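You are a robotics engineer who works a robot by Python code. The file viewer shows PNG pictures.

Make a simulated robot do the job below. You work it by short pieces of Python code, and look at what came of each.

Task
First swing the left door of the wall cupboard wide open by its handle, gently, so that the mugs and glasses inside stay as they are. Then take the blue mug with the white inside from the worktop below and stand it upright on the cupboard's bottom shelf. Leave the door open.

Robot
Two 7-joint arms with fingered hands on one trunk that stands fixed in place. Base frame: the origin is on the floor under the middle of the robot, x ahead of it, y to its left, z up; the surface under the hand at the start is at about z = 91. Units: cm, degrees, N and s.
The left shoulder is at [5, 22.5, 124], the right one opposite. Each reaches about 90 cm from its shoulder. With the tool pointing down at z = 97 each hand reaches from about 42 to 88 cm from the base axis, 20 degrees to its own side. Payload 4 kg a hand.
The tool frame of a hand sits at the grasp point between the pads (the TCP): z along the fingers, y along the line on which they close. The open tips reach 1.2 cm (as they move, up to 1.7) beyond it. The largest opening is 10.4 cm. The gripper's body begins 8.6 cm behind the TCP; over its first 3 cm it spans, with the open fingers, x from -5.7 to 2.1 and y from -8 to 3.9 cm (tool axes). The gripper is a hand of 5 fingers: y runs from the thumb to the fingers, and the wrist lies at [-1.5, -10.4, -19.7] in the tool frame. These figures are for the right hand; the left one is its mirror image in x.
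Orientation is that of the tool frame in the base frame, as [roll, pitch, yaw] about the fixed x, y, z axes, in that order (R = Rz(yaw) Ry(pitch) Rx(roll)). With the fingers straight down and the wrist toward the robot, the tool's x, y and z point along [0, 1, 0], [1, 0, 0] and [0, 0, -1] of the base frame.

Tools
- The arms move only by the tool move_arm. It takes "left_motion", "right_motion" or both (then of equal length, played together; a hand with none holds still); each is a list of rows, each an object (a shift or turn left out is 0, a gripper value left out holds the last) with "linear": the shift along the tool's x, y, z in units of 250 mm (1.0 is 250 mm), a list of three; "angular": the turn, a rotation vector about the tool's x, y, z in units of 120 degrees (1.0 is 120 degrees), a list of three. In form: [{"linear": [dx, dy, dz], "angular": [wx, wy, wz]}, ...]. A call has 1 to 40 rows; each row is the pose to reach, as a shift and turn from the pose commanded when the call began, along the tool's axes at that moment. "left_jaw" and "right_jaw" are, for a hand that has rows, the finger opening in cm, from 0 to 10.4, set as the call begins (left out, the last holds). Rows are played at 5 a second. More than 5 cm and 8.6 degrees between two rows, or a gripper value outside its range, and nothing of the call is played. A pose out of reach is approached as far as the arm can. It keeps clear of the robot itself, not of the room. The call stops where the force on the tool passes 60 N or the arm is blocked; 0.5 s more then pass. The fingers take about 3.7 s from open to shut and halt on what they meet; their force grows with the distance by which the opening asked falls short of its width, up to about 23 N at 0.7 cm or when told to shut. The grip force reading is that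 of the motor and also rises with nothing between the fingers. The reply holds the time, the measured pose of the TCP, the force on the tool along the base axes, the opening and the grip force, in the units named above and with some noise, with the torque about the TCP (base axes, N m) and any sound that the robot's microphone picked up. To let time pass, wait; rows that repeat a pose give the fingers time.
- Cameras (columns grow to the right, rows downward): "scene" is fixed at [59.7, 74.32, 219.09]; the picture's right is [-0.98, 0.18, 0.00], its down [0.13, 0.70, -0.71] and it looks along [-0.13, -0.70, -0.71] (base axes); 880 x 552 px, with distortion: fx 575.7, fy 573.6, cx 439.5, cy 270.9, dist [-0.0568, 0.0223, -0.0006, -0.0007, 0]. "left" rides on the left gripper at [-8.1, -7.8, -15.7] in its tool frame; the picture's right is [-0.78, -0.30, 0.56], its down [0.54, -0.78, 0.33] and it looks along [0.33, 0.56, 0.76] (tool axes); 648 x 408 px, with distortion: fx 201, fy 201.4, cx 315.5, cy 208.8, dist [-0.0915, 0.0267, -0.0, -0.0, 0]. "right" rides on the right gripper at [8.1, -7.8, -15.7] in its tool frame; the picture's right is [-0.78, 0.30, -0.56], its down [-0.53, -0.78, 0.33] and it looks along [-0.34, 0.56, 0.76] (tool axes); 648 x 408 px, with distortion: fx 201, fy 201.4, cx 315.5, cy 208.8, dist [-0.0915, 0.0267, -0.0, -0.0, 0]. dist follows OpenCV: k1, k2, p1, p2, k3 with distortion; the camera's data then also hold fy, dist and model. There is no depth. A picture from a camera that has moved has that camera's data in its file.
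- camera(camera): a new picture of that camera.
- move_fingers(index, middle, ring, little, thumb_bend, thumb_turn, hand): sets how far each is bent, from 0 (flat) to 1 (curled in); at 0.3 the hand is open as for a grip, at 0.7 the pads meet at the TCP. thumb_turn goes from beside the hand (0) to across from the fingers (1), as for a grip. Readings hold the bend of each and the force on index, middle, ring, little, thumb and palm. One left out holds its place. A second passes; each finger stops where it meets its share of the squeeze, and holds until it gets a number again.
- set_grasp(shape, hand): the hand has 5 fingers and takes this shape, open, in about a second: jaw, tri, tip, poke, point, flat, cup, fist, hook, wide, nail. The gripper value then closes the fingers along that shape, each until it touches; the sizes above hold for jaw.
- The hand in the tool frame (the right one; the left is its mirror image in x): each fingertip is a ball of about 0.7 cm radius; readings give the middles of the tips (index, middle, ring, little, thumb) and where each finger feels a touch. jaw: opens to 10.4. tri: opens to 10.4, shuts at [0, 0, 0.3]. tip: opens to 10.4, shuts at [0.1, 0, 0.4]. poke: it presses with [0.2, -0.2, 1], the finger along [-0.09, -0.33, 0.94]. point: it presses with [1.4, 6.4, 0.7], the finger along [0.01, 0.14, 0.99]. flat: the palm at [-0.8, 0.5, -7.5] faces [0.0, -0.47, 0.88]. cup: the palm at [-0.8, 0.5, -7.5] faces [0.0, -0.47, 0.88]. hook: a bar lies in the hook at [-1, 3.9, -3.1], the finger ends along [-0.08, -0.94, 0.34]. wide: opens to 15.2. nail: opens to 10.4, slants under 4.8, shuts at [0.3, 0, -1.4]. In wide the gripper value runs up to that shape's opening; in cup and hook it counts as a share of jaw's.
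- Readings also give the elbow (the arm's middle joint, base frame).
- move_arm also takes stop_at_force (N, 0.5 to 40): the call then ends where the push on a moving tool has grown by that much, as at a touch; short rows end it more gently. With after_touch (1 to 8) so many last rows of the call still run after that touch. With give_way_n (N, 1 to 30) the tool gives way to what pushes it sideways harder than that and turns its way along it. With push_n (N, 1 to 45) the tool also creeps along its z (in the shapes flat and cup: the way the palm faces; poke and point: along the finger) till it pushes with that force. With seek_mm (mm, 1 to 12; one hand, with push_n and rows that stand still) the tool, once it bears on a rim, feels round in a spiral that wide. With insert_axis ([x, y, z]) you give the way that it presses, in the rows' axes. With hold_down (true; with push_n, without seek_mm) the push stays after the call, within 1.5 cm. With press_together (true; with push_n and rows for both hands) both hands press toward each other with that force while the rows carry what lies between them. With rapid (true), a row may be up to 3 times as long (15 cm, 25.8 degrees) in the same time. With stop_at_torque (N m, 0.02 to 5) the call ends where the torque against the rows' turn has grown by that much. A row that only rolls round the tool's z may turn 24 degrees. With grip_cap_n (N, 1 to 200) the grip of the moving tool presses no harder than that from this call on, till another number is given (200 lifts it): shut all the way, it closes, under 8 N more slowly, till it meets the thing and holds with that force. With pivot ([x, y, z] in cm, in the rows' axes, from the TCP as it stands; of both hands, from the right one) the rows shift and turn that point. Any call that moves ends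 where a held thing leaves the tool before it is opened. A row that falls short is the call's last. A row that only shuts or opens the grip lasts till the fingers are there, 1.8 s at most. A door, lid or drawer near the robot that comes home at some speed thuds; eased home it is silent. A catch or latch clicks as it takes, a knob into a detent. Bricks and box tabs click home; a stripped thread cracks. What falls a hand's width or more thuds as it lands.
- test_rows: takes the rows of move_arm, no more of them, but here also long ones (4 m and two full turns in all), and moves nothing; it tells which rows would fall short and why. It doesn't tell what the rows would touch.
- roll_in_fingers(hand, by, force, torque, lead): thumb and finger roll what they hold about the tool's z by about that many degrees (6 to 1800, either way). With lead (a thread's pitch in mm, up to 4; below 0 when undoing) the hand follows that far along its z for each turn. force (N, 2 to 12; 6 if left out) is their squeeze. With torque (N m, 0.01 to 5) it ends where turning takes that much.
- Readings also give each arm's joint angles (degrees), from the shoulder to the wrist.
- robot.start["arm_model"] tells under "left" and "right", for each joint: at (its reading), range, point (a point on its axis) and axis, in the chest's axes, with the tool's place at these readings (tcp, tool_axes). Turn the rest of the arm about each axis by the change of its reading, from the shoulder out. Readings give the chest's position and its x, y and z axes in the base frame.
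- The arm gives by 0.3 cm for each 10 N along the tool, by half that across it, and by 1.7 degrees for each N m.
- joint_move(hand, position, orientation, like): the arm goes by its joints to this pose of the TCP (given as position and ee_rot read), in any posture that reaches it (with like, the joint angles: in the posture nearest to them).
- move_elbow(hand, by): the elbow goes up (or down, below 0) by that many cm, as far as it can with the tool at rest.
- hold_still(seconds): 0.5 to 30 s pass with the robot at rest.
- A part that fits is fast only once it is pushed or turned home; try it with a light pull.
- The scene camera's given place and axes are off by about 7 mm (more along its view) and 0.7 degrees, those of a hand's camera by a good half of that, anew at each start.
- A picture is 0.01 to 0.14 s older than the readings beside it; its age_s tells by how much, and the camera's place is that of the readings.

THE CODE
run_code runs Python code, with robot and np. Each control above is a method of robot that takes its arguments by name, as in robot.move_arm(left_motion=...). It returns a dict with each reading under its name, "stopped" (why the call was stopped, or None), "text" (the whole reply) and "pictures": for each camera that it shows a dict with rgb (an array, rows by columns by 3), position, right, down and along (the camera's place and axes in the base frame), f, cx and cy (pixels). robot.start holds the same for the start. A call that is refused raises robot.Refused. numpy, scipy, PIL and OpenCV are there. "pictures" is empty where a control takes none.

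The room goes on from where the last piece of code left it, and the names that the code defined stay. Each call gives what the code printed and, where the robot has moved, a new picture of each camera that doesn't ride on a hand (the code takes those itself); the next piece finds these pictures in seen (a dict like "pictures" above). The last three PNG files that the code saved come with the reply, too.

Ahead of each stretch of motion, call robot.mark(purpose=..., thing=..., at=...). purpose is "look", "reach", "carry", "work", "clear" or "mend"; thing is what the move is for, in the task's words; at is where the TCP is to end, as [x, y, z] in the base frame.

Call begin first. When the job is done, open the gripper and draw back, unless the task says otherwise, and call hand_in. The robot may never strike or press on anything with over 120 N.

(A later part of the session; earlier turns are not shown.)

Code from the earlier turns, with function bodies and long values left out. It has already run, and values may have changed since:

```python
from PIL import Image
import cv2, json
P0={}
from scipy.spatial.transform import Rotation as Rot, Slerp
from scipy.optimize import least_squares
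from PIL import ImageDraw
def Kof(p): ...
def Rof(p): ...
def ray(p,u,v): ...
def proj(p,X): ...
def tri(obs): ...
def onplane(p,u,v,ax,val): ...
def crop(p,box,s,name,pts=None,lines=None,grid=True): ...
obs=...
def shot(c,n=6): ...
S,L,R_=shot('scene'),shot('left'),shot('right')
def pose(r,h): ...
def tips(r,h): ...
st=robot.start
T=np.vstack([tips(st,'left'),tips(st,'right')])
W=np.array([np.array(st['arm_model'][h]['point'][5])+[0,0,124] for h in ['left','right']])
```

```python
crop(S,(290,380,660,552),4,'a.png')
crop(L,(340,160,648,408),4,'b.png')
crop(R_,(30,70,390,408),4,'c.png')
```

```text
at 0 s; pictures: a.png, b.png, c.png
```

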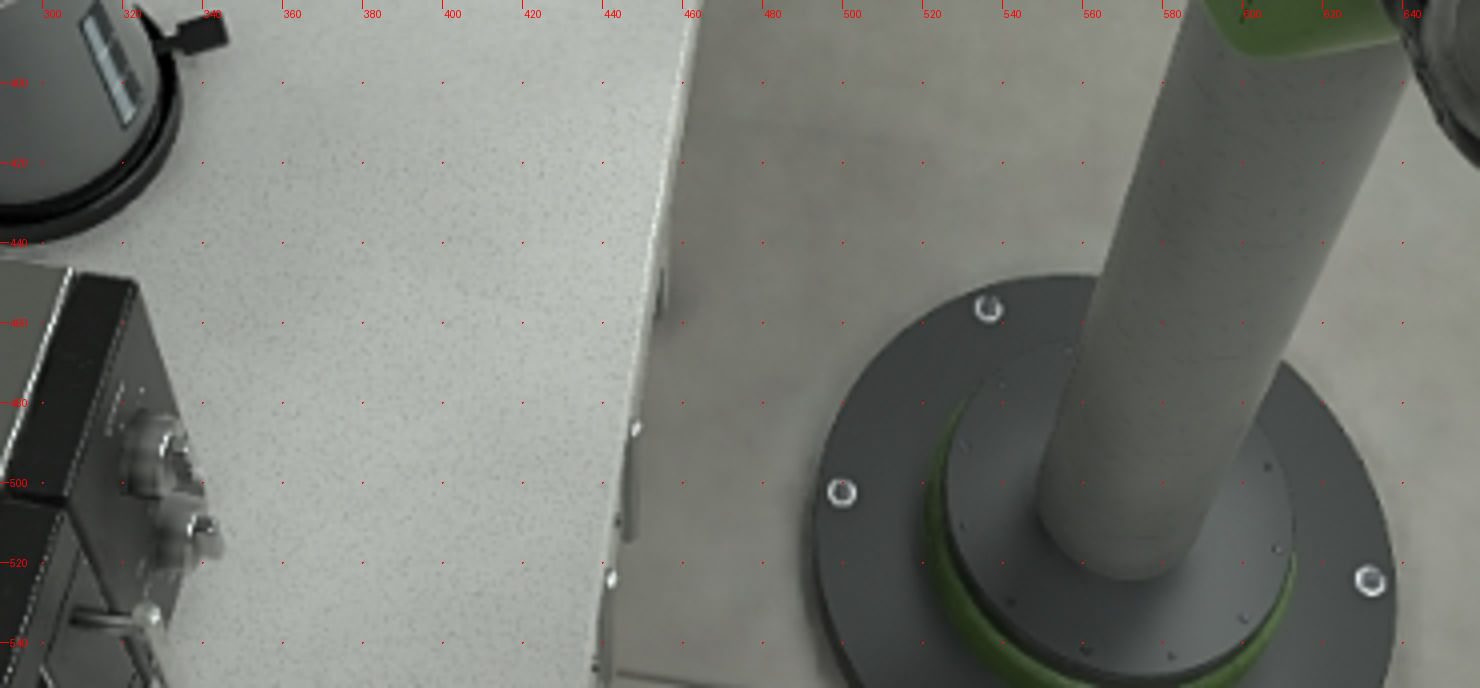

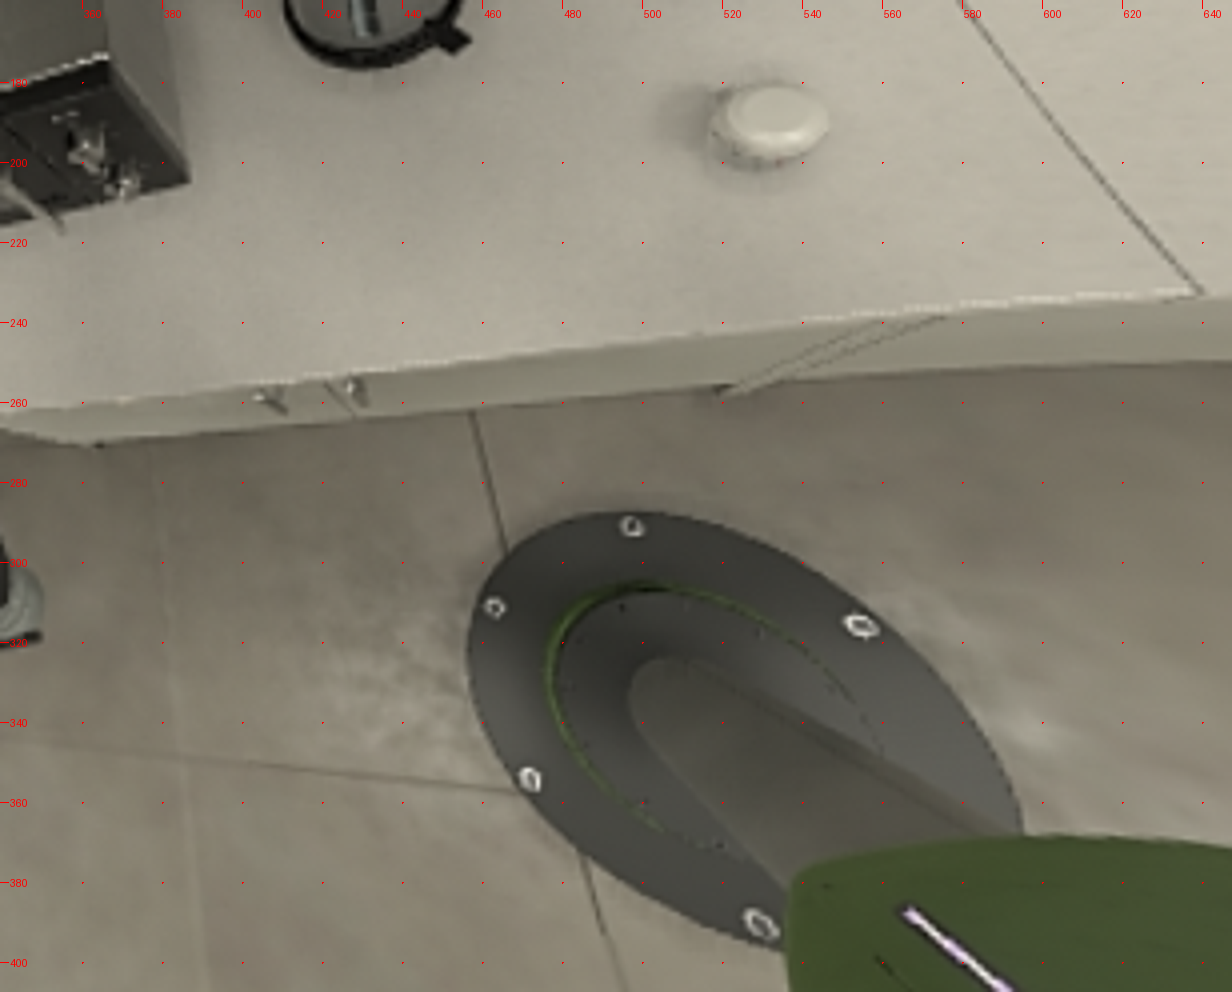

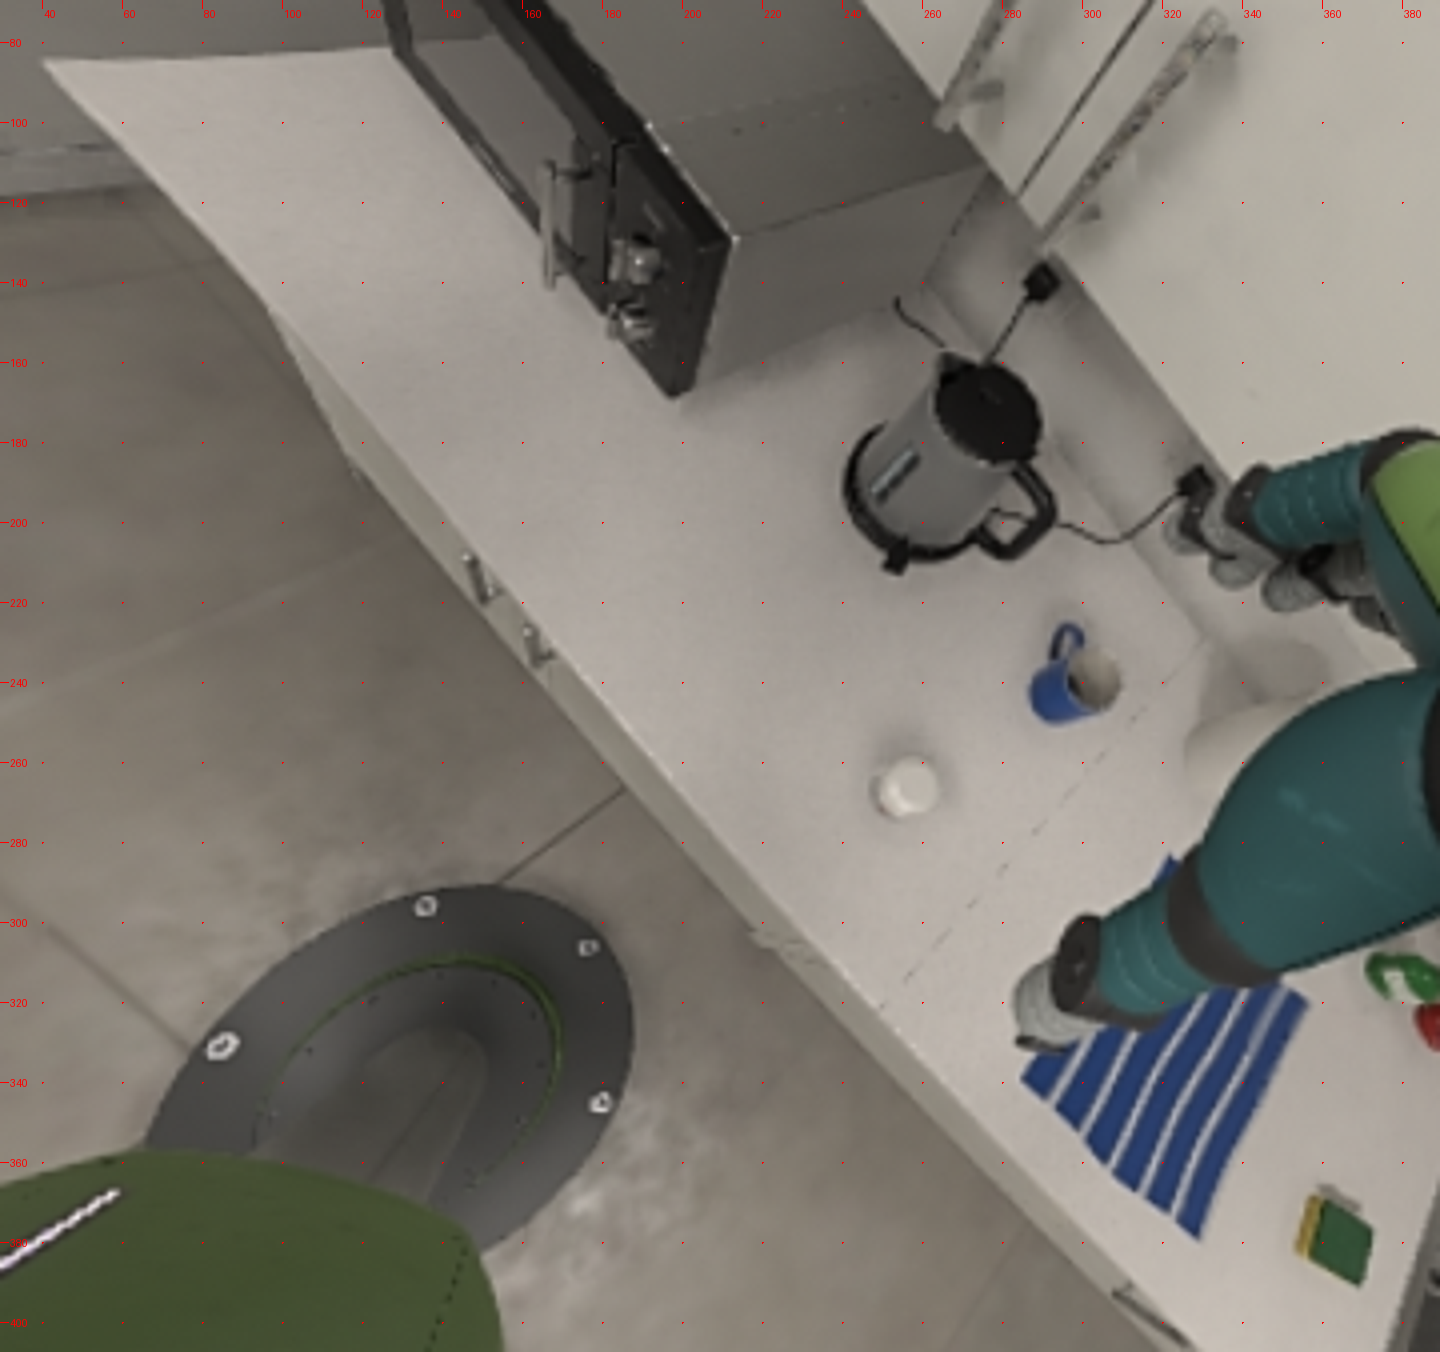

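```python
def corr(p,d):
    q=dict(p);R=Rof(p);q['position']=np.array(p['position'])+R@d[:3]
    R2=R@Rot.from_rotvec(np.radians(d[3:])).as_matrix()
    q['right'],q['down'],q['along']=R2.T;return q
cams={'S':S,'L':L,'R':R_}
free={
'Lh_top':[('S',288.5,235.8),('L',345.3,31.5),('R',300.3,31.5)],
'Lh_bot':[('S',306.5,307.5),('L',377.5,104.3),('R',265,100.5)],
'Rh_top':[('S',307.8,198.7),('R',332.7,74.5)],
'Rh_bot':[('S',322.7,270),('L',420,84.3),('R',290,131.5)],
'Lpost_top':[('S',267.3,242),('R',308.5,42)],
'Lpost_bot':[('S',283.5,297),('R',279,91.5)],
'gap_bot':[('S',296.8,294.3),('L',397.3,90.8),('R',284,118.7)],
'doorL_corner':[('S',202.5,506),('L',273.5,151)],
'mug_rim':[('S',337,301),('L',527.5,122),('R',303,239)],
'jar_top':[('S',411.5,332),('L',533.5,189),('R',257,266)],
'kettle_knob':[('S',280,358),('L',422,124.5),('R',277.5,168)],
'kettle_sw':[('S',340.5,387.5),('L',453,169.5),('R',253,210)],
'mw':[('S',307.5,446.5),('L',366,173.3),('R',213.3,129.5)],
'cloth1':[('S',463.3,270.5),('R',284.3,339)],
'cloth2':[('S',469.3,212.5),('R',329,379.5)],
'cloth3':[('S',383.5,206.3),('R',356.5,320)],
'cloth4':[('S',368.3,263.5),('R',322,283)],
'seam':[('S',473,313),('L',638,231.5),('R',249.5,321.5)],
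}
known=[('S',W[0]+[0,-.07,0],619.1,157.3,1.5),('S',W[1]+[0,0,0],544.5,29.8,1.5),('S',T[4],554.3,275,1.5),('S',T[9],511,144,1.5),
('L',T[0],306.5,198,1.5),('L',T[1],294.5,206,1.5),('L',T[2],282,211,1.5),('L',T[4],341.5,310,2),
('R',T[5],327,201.3,1.5),('R',T[6],338.3,210,1.5),('R',T[7],351,215.7,1.5),('R',T[9],292,320,2)]
bolts=[('S',-90,536.3,456.5),('S',-30,499.8,502.5),('S',150,632,524.4),('L',-30,497.3,291),('L',30,463,311.3),('L',90,471.8,354.3),('L',150,529.7,390.5),('L',-90,554.7,315.8),('R',30,135.8,296),('R',-30,176.6,306.2),('R',-90,179.5,345),('R',90,85,331)]
keys=list(free)
x0=np.concatenate([np.zeros(18),[27,3]]+[tri([(cams[c],u,v) for c,u,v in free[k]])[0] for k in keys])
def res(x):
    C={c:corr(cams[c],x[6*i:6*i+6]) for i,c in enumerate('SLR')}
    r=[x[:6]/[.5,.5,.9,.5,.5,.5],x[6:18]/.35]
    for j,k in enumerate(keys):
        X=x[20+3*j:23+3*j]
        for c,u,v in free[k]: r.append((proj(C[c],X)[0]-[u,v])/.6)
    for c,X,u,v,s in known: r.append((proj(C[c],X)[0]-[u,v])/s)
    for c,a,u,v in bolts: r.append((proj(C[c],[x[18]*np.cos(np.radians(a)),x[18]*np.sin(np.radians(a)),x[19]])[0]-[u,v])/.5)
    return np.concatenate(r)
sol=least_squares(res,x0,loss='soft_l1');x=sol.x
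print(np.sqrt(np.mean(sol.fun**2)),abs(sol.fun).max(),x[:18].reshape(3,6),x[18:20])
CD={'scene':x[:6],'left':x[6:12],'right':x[12:18]}
PT={k:x[20+3*j:23+3*j] for j,k in enumerate(keys)}
for k in keys: print(k,PT[k])
Sc,Lc,Rc=corr(S,CD['scene']),corr(L,CD['left']),corr(R_,CD['right'])
crop(S,(305,280,365,340),16,'a.png');crop(L,(490,100,550,160),16,'b.png');crop(R_,(275,215,325,265),16,'c.png')
```

```text
3.9790873526958372 22.83530329257178 [[-2.35  0.78 -0.07  0.5   1.04  1.45]
 [-0.64  0.45 -0.07  1.37  1.82  1.1 ]
 [-1.02 -0.92  0.27 -1.64  1.75  0.49]] [24.56  6.64]
Lh_top [ 70.98   5.02 161.25]
Lh_bot [ 71.04   4.75 144.62]
Rh_top [ 67.63  -3.42 161.42]
Rh_bot [ 67.64  -3.68 144.94]
Lpost_top [ 74.58   3.56 159.45]
Lpost_bot [ 74.53   3.42 146.7 ]
gap_bot [ 72.9   -0.95 142.49]
doorL_corner [ 87.32  35.79 141.61]
mug_rim [ 67.91 -37.46 100.98]
jar_top [ 49.08 -24.46  97.52]
kettle_knob [ 81.35  -9.27 114.97]
kettle_sw [ 69.95 -12.26  95.41]
mw [ 76.04  15.72 117.72]
cloth1 [ 28.61 -49.23  92.95]
cloth2 [ 18.91 -79.64  90.64]
cloth3 [ 48.11 -89.43  90.92]
cloth4 [ 57.17 -60.05  91.84]
seam [ 29.95 -32.47  91.89]
at 0 s; pictures: a.png, b.png, c.png
```

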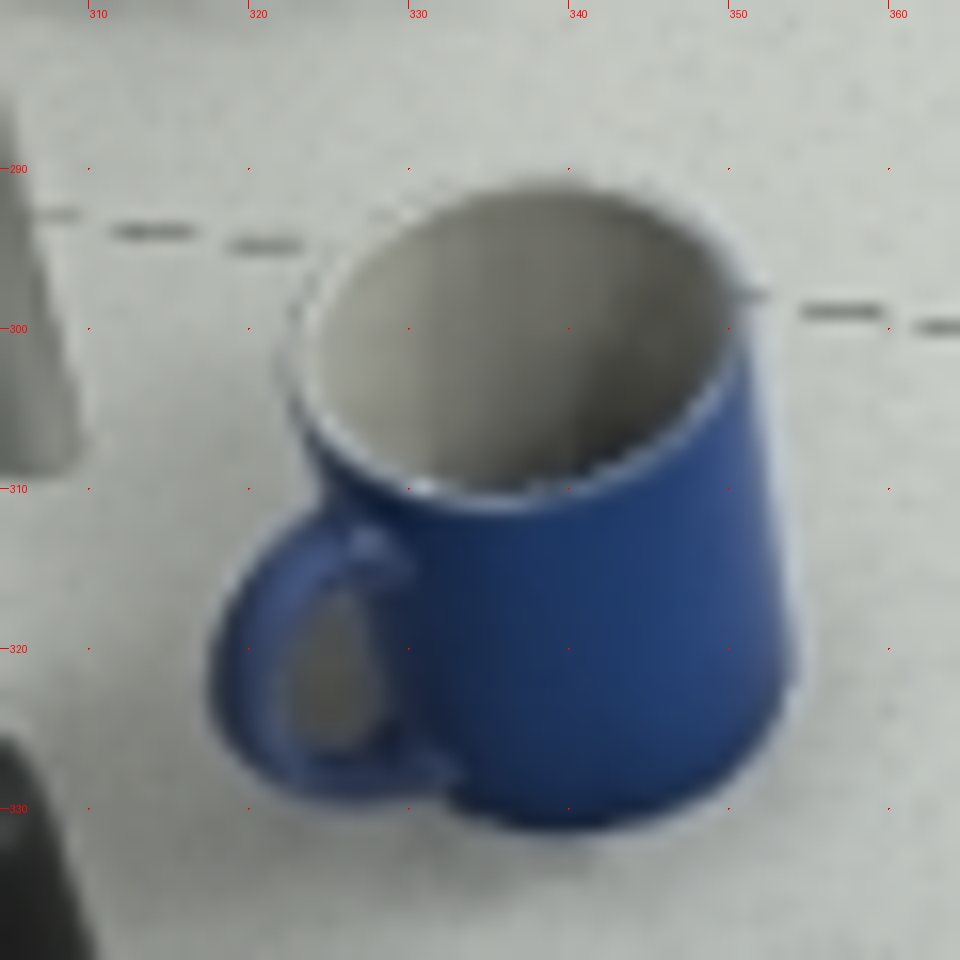

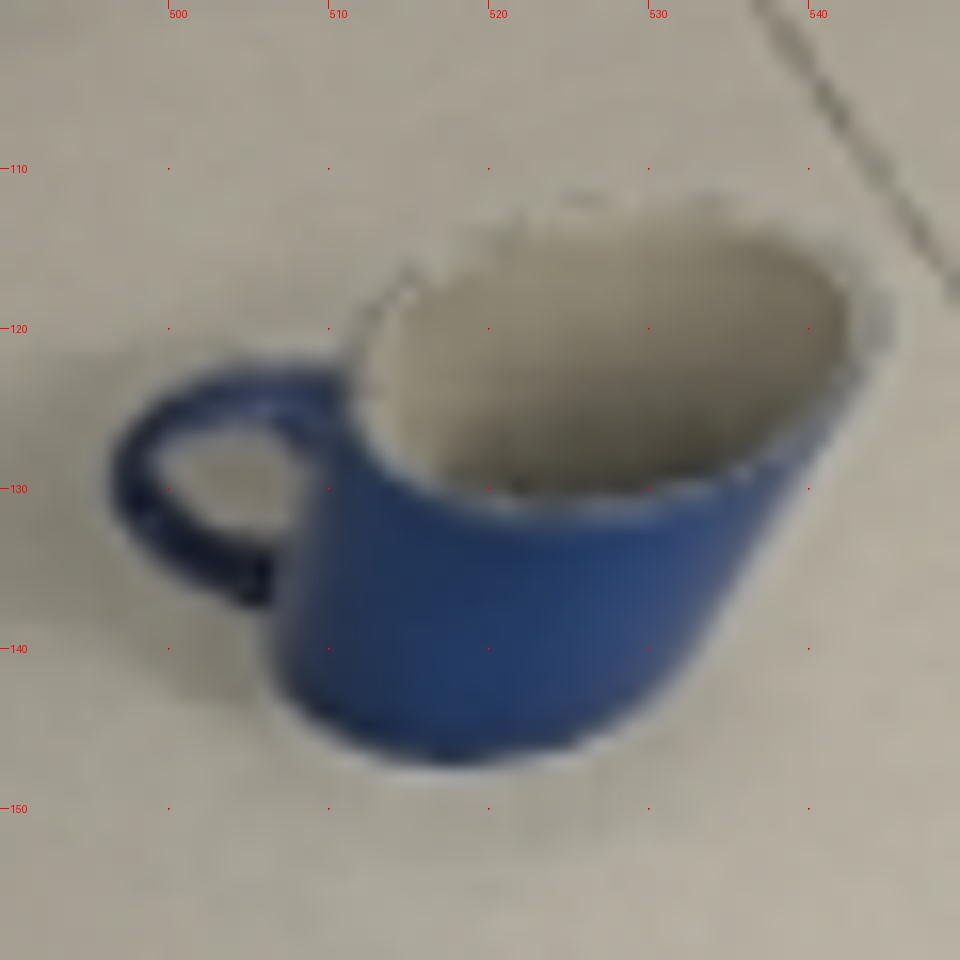

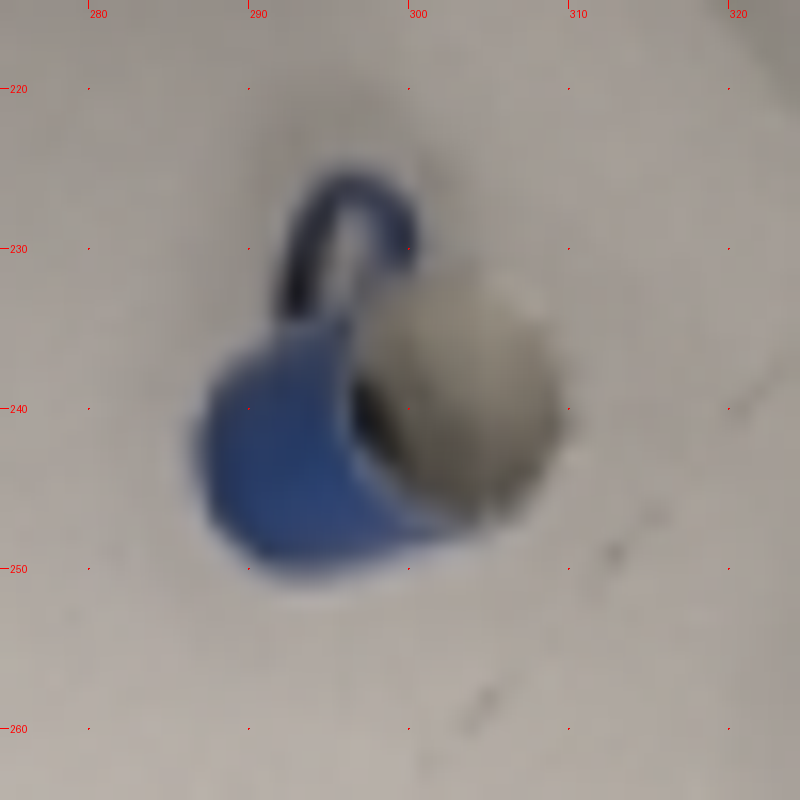

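```python
x0=np.concatenate([np.zeros(18),[25,3]]+[tri([(cams[c],u,v) for c,u,v in free[k]])[0] for k in keys]+[[0,91]])
def res(x,verbose=False):
    C={c:corr(cams[c],x[6*i:6*i+6]) for i,c in enumerate('SLR')}
    r=[x[:6]/[.5,.5,.9,.5,.5,.5],x[6:18]/.35,[(x[-1]-91)/.4]]
    for j,k in enumerate(keys):
        X=x[20+3*j:23+3*j]
        if k.startswith('cloth'): r.append([(X[2]-x[-1]-.2)/.2])
        if k=='seam': r.append([(X[2]-x[-1])/.1])
        for c,u,v in free[k]:
            r.append((proj(C[c],X)[0]-[u,v])/.6)
            if verbose and abs(r[-1]).max()>1.5: print(k,c,r[-1])
    for c,X,u,v,s in known:
        r.append((proj(C[c],X)[0]-[u,v])/s)
        if verbose: print('known',c,r[-1]*s)
    for c,a,u,v in bolts:
        a=a+x[-2]
        r.append((proj(C[c],[x[18]*np.cos(np.radians(a)),x[18]*np.sin(np.radians(a)),x[19]])[0]-[u,v])/.5)
        if verbose and abs(r[-1]).max()>1.5: print('bolt',c,a,r[-1])
    return np.concatenate(r)
sol=least_squares(res,x0,loss='soft_l1');x=sol.x;res(x,True)
print(np.sqrt(np.mean(sol.fun**2)),abs(sol.fun).max(),x[:18].reshape(3,6),x[18:20],x[-2:])
CD={'scene':x[:6],'left':x[6:12],'right':x[12:18]}
PT={k:x[20+3*j:23+3*j] for j,k in enumerate(keys)}
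for k in keys: print(k,PT[k])
Sc,Lc,Rc=corr(S,CD['scene']),corr(L,CD['left']),corr(R_,CD['right'])
```

```text
Rh_bot R [-1.79 -0.23]
jar_top S [1.74 0.49]
kettle_knob L [1.12 1.67]
known S [ 0.11 -0.86]
known S [ 0.12 -0.84]
known S [-0.78 -0.37]
known S [-0.38 -0.08]
known L [-0.12  0.21]
known L [ 0.7  -0.26]
known L [-0.42  0.64]
known L [-0.9  -1.16]
known R [-0.39  0.04]
known R [-0.37 -0.33]
known R [-0.62  1.03]
known R [-0.32 -1.54]
0.5433045696462179 1.8075677646211221 [[-0.26  0.03 -0.33 -0.31 -0.19  0.23]
 [-0.15 -0.18 -0.21 -0.37  0.43  0.2 ]
 [-0.33 -0.24  0.63  0.16  0.08 -0.51]] [24.42  5.54] [ 9.14 91.06]
Lh_top [ 71.09   6.16 161.12]
Lh_bot [ 71.2    6.15 144.45]
Rh_top [ 68.02  -2.49 161.1 ]
Rh_bot [ 68.08  -2.42 144.6 ]
Lpost_top [ 74.75   4.86 159.32]
Lpost_bot [ 74.72   4.93 146.54]
gap_bot [ 73.23   0.54 142.24]
doorL_corner [ 86.57  37.65 141.84]
mug_rim [ 69.41 -35.11 100.43]
jar_top [ 50.18 -22.93  97.  ]
kettle_knob [ 81.93  -6.98 114.78]
kettle_sw [ 70.65 -10.    95.17]
mw [ 75.84  17.77 117.88]
cloth1 [ 30.51 -48.78  91.31]
cloth2 [ 22.37 -76.76  91.24]
cloth3 [ 51.33 -85.58  91.24]
cloth4 [ 59.41 -57.68  91.27]
seam [ 31.4  -31.6   91.06]
at 0 s; pictures: none, as the robot has not moved
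```

```python
def circ(c,r,z,n=120):
    a=np.linspace(0,2*np.pi,n);return np.stack([c[0]+r*np.cos(a),c[1]+r*np.sin(a),np.full(n,z)],1)
def dcurve(q,pts):
    pts=np.array(pts,float);a=q[:-1];d=q[1:]-a
    t=np.clip(((pts[:,None]-a)*d).sum(2)/((d*d).sum(1)+1e-12),0,1)
    return np.nanmin(np.linalg.norm(pts[:,None]-(a+t[...,None]*d),axis=2),1)
cv=lambda box,s,pts:[(box[0]+a/s-.5,box[1]+b/s-.5) for a,b in pts]
rimS=cv((305,280),16,[(285,375),(330,455),(410,500),(500,512),(600,495),(700,430),(752,320),(710,225),(560,175),(400,220)])
botS=cv((305,280),16,[(470,812),(580,832),(680,812),(750,765),(788,700)])
rimL=cv((490,100),16,[(352,380),(400,470),(550,520),(700,490),(820,420),(885,320),(820,230),(700,195),(580,198),(410,272)])
botL=cv((490,100),16,[(275,680),(340,742),(450,768),(570,745),(650,700)])
rimR=cv((275,215),16,[(340,400),(380,490),(470,532),(540,490),(565,410),(500,275)])
botR=cv((275,215),16,[(200,440),(225,535),(300,582),(235,360)])
def rm(x):
    c=x[:2];return np.concatenate([dcurve(proj(p,circ(c,x[2],x[3])),q) for p,q in[(Sc,rimS),(Lc,rimL),(Rc,rimR)]]+[dcurve(proj(p,circ(c,x[4],x[5])),q) for p,q in[(Sc,botS),(Lc,botL),(Rc,botR)]])
s=least_squares(rm,[69.4,-35.1,4,100.4,4,91.2]);print(s.x,np.sqrt(np.mean(s.fun**2)))
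MUG=s.x.copy()
hole=tri([(Sc,*cv((305,280),16,[(335,675)])[0]),(Lc,*cv((490,100),16,[(230,475)])[0]),(Rc,*cv((275,215),16,[(350,255)])[0])]);print(hole)
print('handle dir',np.degrees(np.arctan2(*(hole[0][:2]-MUG[:2])[::-1])),np.linalg.norm(hole[0][:2]-MUG[:2]))
def mugwire(c,z0,ang,r=4.05,h=9.4):
    a=np.linspace(-np.pi/2,np.pi/2,20);d=np.array([np.cos(np.radians(ang)),np.sin(np.radians(ang)),0])
    H=np.array([c[0],c[1],z0+h/2])+np.outer(r+3.0*np.cos(a),d)+np.outer(3*np.sin(a),[0,0,1])
    return [circ(c,r,z0+h),circ(c,r,z0),H]
w=mugwire(MUG[:2],91,48)
crop(Sc,(305,280,365,340),10,'a.png',lines=w);crop(Lc,(490,100,550,160),10,'b.png',lines=w);crop(Rc,(275,215,325,265),10,'c.png',lines=w)
print('towel base',onplane(Sc,320,276.5,2,91),onplane(Sc,340,264,2,91),onplane(Lc,572,88,2,91),onplane(Lc,595,96,2,91))
print('kettle handle',tri([(Sc,303,327),(Lc,464,120),(Rc,291.5,197)]))
# kinematics
AM=robot.start['arm_model']
def fk(h,q,full=False):
    m=AM[h];R=np.eye(3);t=np.zeros(3);pts=[]
    for i in range(7):
        a=np.array(m['axis'][i]);a=a/np.linalg.norm(a);p=np.array(m['point'][i])
        pts.append(R@p+t+[0,0,124])
        Ri=Rot.from_rotvec(a*np.radians(q[i]-m['at'][i])).as_matrix()
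        t=t+R@(p-Ri@p);R=R@Ri
    P=R@np.array(m['tcp'])+t+[0,0,124];Rt=R@np.array(m['tool_axes']).T
    return (P,Rt,np.array(pts)) if full else (P,Rt)
def ik(h,p,R,q0,w=0.003):
    rg=np.array(AM[h]['range']);q0=np.clip(q0,rg[:,0]+.01,rg[:,1]-.01)
    def f(q):
        P,Rt=fk(h,q);return np.concatenate([P-p,Rot.from_matrix(Rt@R.T).as_rotvec()*30,(q-q0)*w])
    s=least_squares(f,q0,bounds=(rg[:,0],rg[:,1]));return s.x,np.linalg.norm(s.fun[:6])
```

```text
[ 69.4  -34.91   3.92 100.72   3.69  91.52] 0.35266904462123017
(array([ 73.46, -31.68,  96.42]), [[-0.5, -0.4], [0.3, 0.3], [-0.2, -0.1]])
handle dir 38.56320502737064 5.19272138284292
towel base [ 74.79 -54.97  91.  ] [ 68.3  -59.41  91.  ] [ 76.79 -56.2   91.  ] [ 70.08 -56.12  91.  ]
kettle handle (array([ 77.28, -18.64, 110.65]), [[-0.1, -0.3], [-0.4, -0.0], [-0.1, 0.3]])
at 0 s; pictures: a.png, b.png, c.png
```

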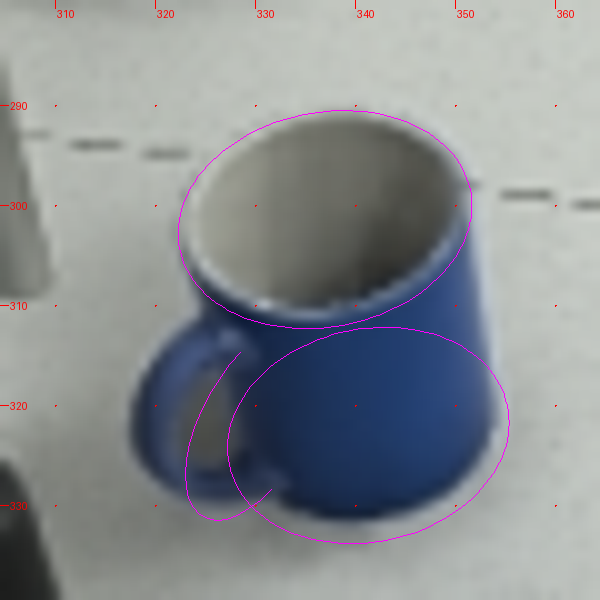

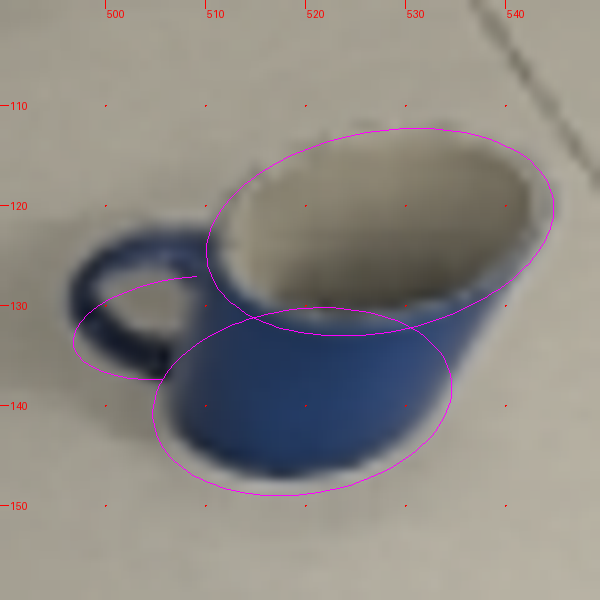

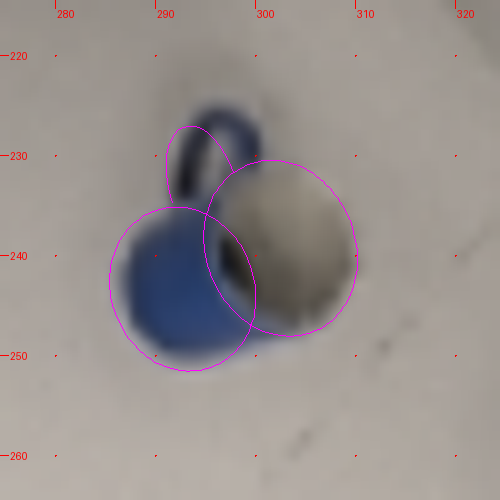

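```python
from scipy.interpolate import CubicSpline, PchipInterpolator
from scipy.spatial.transform import RotationSpline
def Rz(a): return Rot.from_euler('z',a,degrees=True).as_matrix()
def Ry(a): return Rot.from_euler('y',a,degrees=True).as_matrix()
def Rx(a): return Rot.from_euler('x',a,degrees=True).as_matrix()
KY=-19.8; K=Rz(KY)
def uv(p): return K.T@np.array(p,float)
def xy(u,v,z): return K@np.array([u,v,z],float)
RL0=np.array([[0,0,-1],[0,1,0],[1,0,0]],float).T   # left: x down,y left,z ahead
RR0=np.array([[0,0,1],[0,-1,0],[1,0,0]],float).T   # right: x up,y right,z ahead
RD=np.array([[0,1,0],[1,0,0],[0,0,-1]],float).T
def RLs(yaw,pitch=0): return Rz(yaw)@Ry(pitch)@RL0
def RRs(yaw,pitch=0): return Rz(yaw)@Ry(pitch)@RR0
CMD={h:pose(robot.start,h) for h in ['left','right']}
last=robot.start
def rows(h,poses,base=None):
    p0,R0=base or CMD[h]
    return [{'linear':(R0.T@(p-p0)/25).tolist(),'angular':(np.degrees(Rot.from_matrix(R0.T@R).as_rotvec())/120).tolist()} for p,R in poses]
def ang(Ra,Rb): return np.degrees(Rot.from_matrix(Ra.T@Rb).magnitude())
def path(keys,n=None,vl=3.6,va=7.0,ease=True):
    P=np.array([k[0] for k in keys],float);Rs=Rot.from_matrix([k[1] for k in keys])
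    d=[max(np.linalg.norm(P[i+1]-P[i])/vl,ang(keys[i][1],keys[i+1][1])/va,1e-3) for i in range(len(P)-1)]
    t=np.concatenate([[0],np.cumsum(d)])
    fp=CubicSpline(t,P,bc_type='natural');fr=RotationSpline(t,Rs) if len(P)>2 else Slerp(t,Rs)
    m=n or max(2,int(np.ceil(t[-1]*(1.2 if ease else 1))))
    while True:
        s=(np.arange(m)+.5)/m;w=np.minimum(1,np.minimum(s,1-s)/.2+.15) if ease else np.ones(m)
        ts=np.clip(np.cumsum(w)/w.sum()*t[-1],0,t[-1])
        out=[(fp(a),fr(a).as_matrix()) for a in ts]
        al=[keys[0]]+out
        if all(np.linalg.norm(al[i+1][0]-al[i][0])<4.9 and ang(al[i][1],al[i+1][1])<8.4 for i in range(m)): return out
        if n: raise ValueError('too few rows')
        m+=1
def show(r,hs=('left','right')):
    print('t',r['clock'],'stopped:',r['stopped'])
    for h in hs:
        print(h,{k[len(h)+1:]:r[k] for k in r if k.startswith(h+'_') and k[len(h)+1:] not in('shape',)})
    print({k:r[k] for k in r if not k.startswith(('left_','right_','chest')) and k not in('text','pictures','clock','stopped')})
def go(left=None,right=None,**kw):
    global last
    a={}
    for h,ps in(('left',left),('right',right)):
        if ps: a[h+'_motion']=rows(h,ps)
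    r=robot.move_arm(**a,**kw);last=r
    for h,ps in(('left',left),('right',right)):
        if ps: CMD[h]=pose(r,h) if r['stopped'] else ps[-1]
    show(r,[h for h,ps in(('left',left),('right',right)) if ps]);return r
BAR=np.array([71.15,6.15,154.7]);HINGE=np.array([86.6,37.55,154.7])
def doorpose(th,yaw,dz=.6):
    b=HINGE+Rz(-th)@(BAR-HINGE);R=RLs(yaw);return b+R[:,2]*dz,R
print('uv bar',uv(BAR),'hinge',uv(HINGE),'gap',uv(PT['gap_bot']),'post',uv(PT['Lpost_top']))
g=doorpose(0,0);pre=(g[0]-g[1][:,2]*7,g[1])
pa=path([CMD['left'],pre])
q=np.array(last['left_joint angles'])
seq=pa[1::2]+[g]+[doorpose(t,-.6*t) for t in range(10,111,10)]
for p,R in seq:
    q,e=ik('left',p,R,q);print(p,q.round(0),round(e,2),fk('left',q,True)[2][[3,5]].round(0).tolist())
print(robot.test_rows(left_motion=rows('left',seq))['text'])
print(proj(Rc,[xy(u,v,144) for u in(71,80,90) for v in(30,45,60)]))
```

```text
uv bar [ 64.86  29.89 154.7 ] hinge [ 68.76  64.66 154.7 ] gap [ 68.72  25.31 142.24] post [ 68.68  29.89 159.32]
[ 41.45  21.7  161.82] [ 158.   27.  -95.   55.  106. -112.   35.] 0.0 [[17.0, 37.0, 154.0], [30.0, 23.0, 181.0]]
[ 43.79  20.14 161.11] [ 158.   31.  -95.   64.  103. -104.   49.] 0.0 [[17.0, 39.0, 153.0], [30.0, 22.0, 178.0]]
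[ 46.49  18.34 160.28] [157.  33. -95.  73.  99. -96.  65.] 0.0 [[17.0, 40.0, 152.0], [30.0, 21.0, 175.0]]
[ 49.19  16.53 159.45] [156.  35. -97.  81.  92. -89.  82.] 0.0 [[17.0, 41.0, 151.0], [31.0, 18.0, 172.0]]
[ 51.9   14.73 158.63] [155.  34. -99.  87.  83. -85. 100.] 0.0 [[18.0, 40.0, 151.0], [32.0, 15.0, 168.0]]
[ 54.6   12.92 157.8 ] [ 153.   31. -101.   91.   74.  -84.  119.] 0.0 [[19.0, 39.0, 151.0], [33.0, 12.0, 164.0]]
[ 57.31  11.12 156.97] [ 151.   26. -104.   92.   65.  -86.  138.] 0.0 [[21.0, 36.0, 152.0], [36.0, 8.0, 161.0]]
[ 60.01   9.31 156.15] [ 147.   20. -106.   90.   58.  -90.  154.] 0.0 [[24.0, 33.0, 152.0], [38.0, 4.0, 158.0]]
[ 62.69   7.52 155.33] [ 143.   12. -108.   83.   53.  -95.  168.] 0.0 [[26.0, 28.0, 151.0], [42.0, -1.0, 155.0]]
[ 64.39   6.39 154.81] [ 135.    8. -102.   77.   43. -102.  172.] 0.0 [[30.0, 26.0, 148.0], [44.0, -4.0, 153.0]]
[ 71.75   6.15 154.7 ] [ 129.    1. -105.   58.   40.  -92.  169.] 0.0 [[32.0, 21.0, 146.0], [52.0, -4.0, 153.0]]
[ 66.53   9.25 154.7 ] [ 133.   15. -102.   80.   40.  -95.  172.] 0.0 [[30.0, 29.0, 147.0], [46.0, 1.0, 153.0]]
[ 61.93  13.2  154.7 ] [137.  27. -99.  96.  42. -94. 172.] 0.0 [[27.0, 37.0, 147.0], [40.0, 7.0, 153.0]]
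[ 58.09  17.9  154.7 ] [139.  40. -97. 107.  44. -89. 168.] 0.0 [[24.0, 44.0, 145.0], [36.0, 14.0, 153.0]]
[ 55.13  23.18 154.7 ] [141.  53. -95. 114.  47. -80. 161.] 0.0 [[19.0, 49.0, 141.0], [33.0, 22.0, 153.0]]
[ 53.13  28.9  154.7 ] [141.  66. -93. 116.  52. -70. 150.] 0.0 [[15.0, 54.0, 137.0], [31.0, 30.0, 153.0]]
[ 52.17  34.88 154.7 ] [141.  76. -92. 112.  62. -59. 135.] 0.0 [[12.0, 56.0, 132.0], [30.0, 38.0, 153.0]]
[ 52.26  40.93 154.7 ] [140.  81. -92. 103.  78. -50. 114.] 0.0 [[10.0, 57.0, 130.0], [31.0, 46.0, 153.0]]
[ 53.4   46.87 154.7 ] [137.  82. -90.  89.  98. -46.  90.] 0.0 [[10.0, 57.0, 129.0], [32.0, 55.0, 153.0]]
[ 55.55  52.51 154.7 ] [131.  77. -86.  70. 119. -50.  65.] 0.0 [[12.0, 56.0, 130.0], [36.0, 62.0, 153.0]]
[ 58.66  57.7  154.7 ] [125.  65. -80.  39. 131. -64.  43.] 0.0 [[18.0, 53.0, 134.0], [40.0, 70.0, 153.0]]
[ 62.62  62.26 154.7 ] [125.  50. -76.   7. 135. -76.  27.] 3.88 [[24.0, 48.0, 138.0], [42.0, 72.0, 151.0]]
left hand would fall short: row 22 (row 22: the arm is stretched; short by 3.9 cm and 4.0 degrees; no clear posture reaches the last pose from here; it does with the tool turned by [0.0, 0.0, 30.0] degrees about the base axes)
left fingertips at the last pose, as now bent (base frame): [[68.1, 64.3, 155.2], [68.2, 64.2, 153.5], [68.2, 64.7, 151.8], [67.1, 66.3, 150.3], [57.4, 59.7, 154.6]]
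[[281.27  97.44]
 [245.25  50.65]
 [208.03   1.69]
 [302.57  92.5 ]
 [270.31  50.35]
 [237.52   7.19]
 [321.55  88.29]
 [292.73  50.31]
 [263.58  11.84]]
at 0 s; pictures: scene
```

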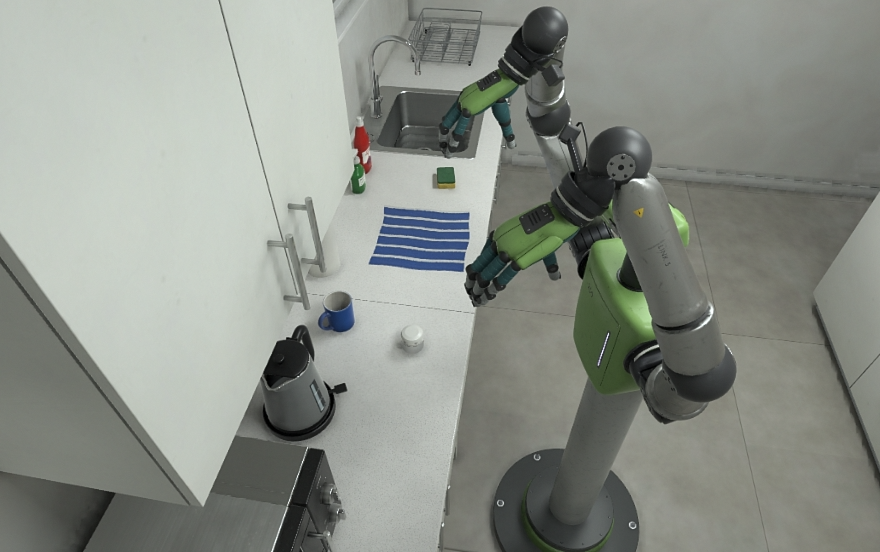

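```python
robot.mark(purpose='reach',thing='handle of the left cupboard door',at=g[0].round(1).tolist())
pre=(g[0]-g[1][:,2]*5.5,g[1])
mid=(np.array([55,13.5,157.6]),Slerp([0,1],Rot.from_matrix([CMD['left'][1],g[1]]))(.62).as_matrix())
pa=path([CMD['left'],mid,pre]);print(len(pa))
print(robot.test_rows(left_motion=rows('left',pa))['text'])
r=go(left=pa,left_jaw=4.0)
def cam(c,n=3): return corr(shot(c,n),CD[c])
L1=cam('left');R1=cam('right');S1=cam('scene')
barl=[np.linspace(PT['Lh_top'],PT['Lh_bot'],10),np.linspace(PT['Rh_top'],PT['Rh_bot'],10)]
crop(L1,(150,0,520,408),3,'a.png',pts=tips(r,'left'),lines=barl)
crop(S1,(240,170,440,330),5,'b.png',pts=tips(r,'left'),lines=barl)
crop(R1,(100,0,400,200),4,'c.png',pts=tips(r,'left'),lines=barl)
```

```text
21
every row is in reach
left fingertips at the last pose, as now bent (base frame): [[66.5, 11.9, 155.3], [66.6, 12.0, 153.6], [66.2, 12.1, 151.9], [64.3, 11.8, 150.4], [66.4, 0.2, 154.7]]
t 4.7 stopped: None
left {'position': [66.25, 6.09, 154.7], 'ee_rot': [99.4, 89.8, 99.2], 'wrist_force': [-0.2, 0.1, 0.3], 'wrist_torque': [0.02, 0.02, 0.02], 'width': 4.09, 'gripper_force': 0.0, 'bend': [0.55, 0.55, 0.54, 0.54, 0.54, 1.0], 'finger forces': [0.1, 0.1, 0.0, 0.0, 0.0, 0.0], 'fingertips': [[-0.63, 2.71, 0.38], [1.1, 2.68, 0.33], [2.67, 2.79, 0.0], [4.19, 2.99, -1.22], [0.01, -2.75, 0.38]], 'joint angles': [133.0, 6.2, -102.1, 72.2, 41.0, -101.0, 172.4], 'elbow': [30.85, 24.28, 147.48]}
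{"left joints allow a turn about the tool's z of": [360.0, -60.0]}
at 5 s; pictures: scene, a.png, b.png, c.png
```

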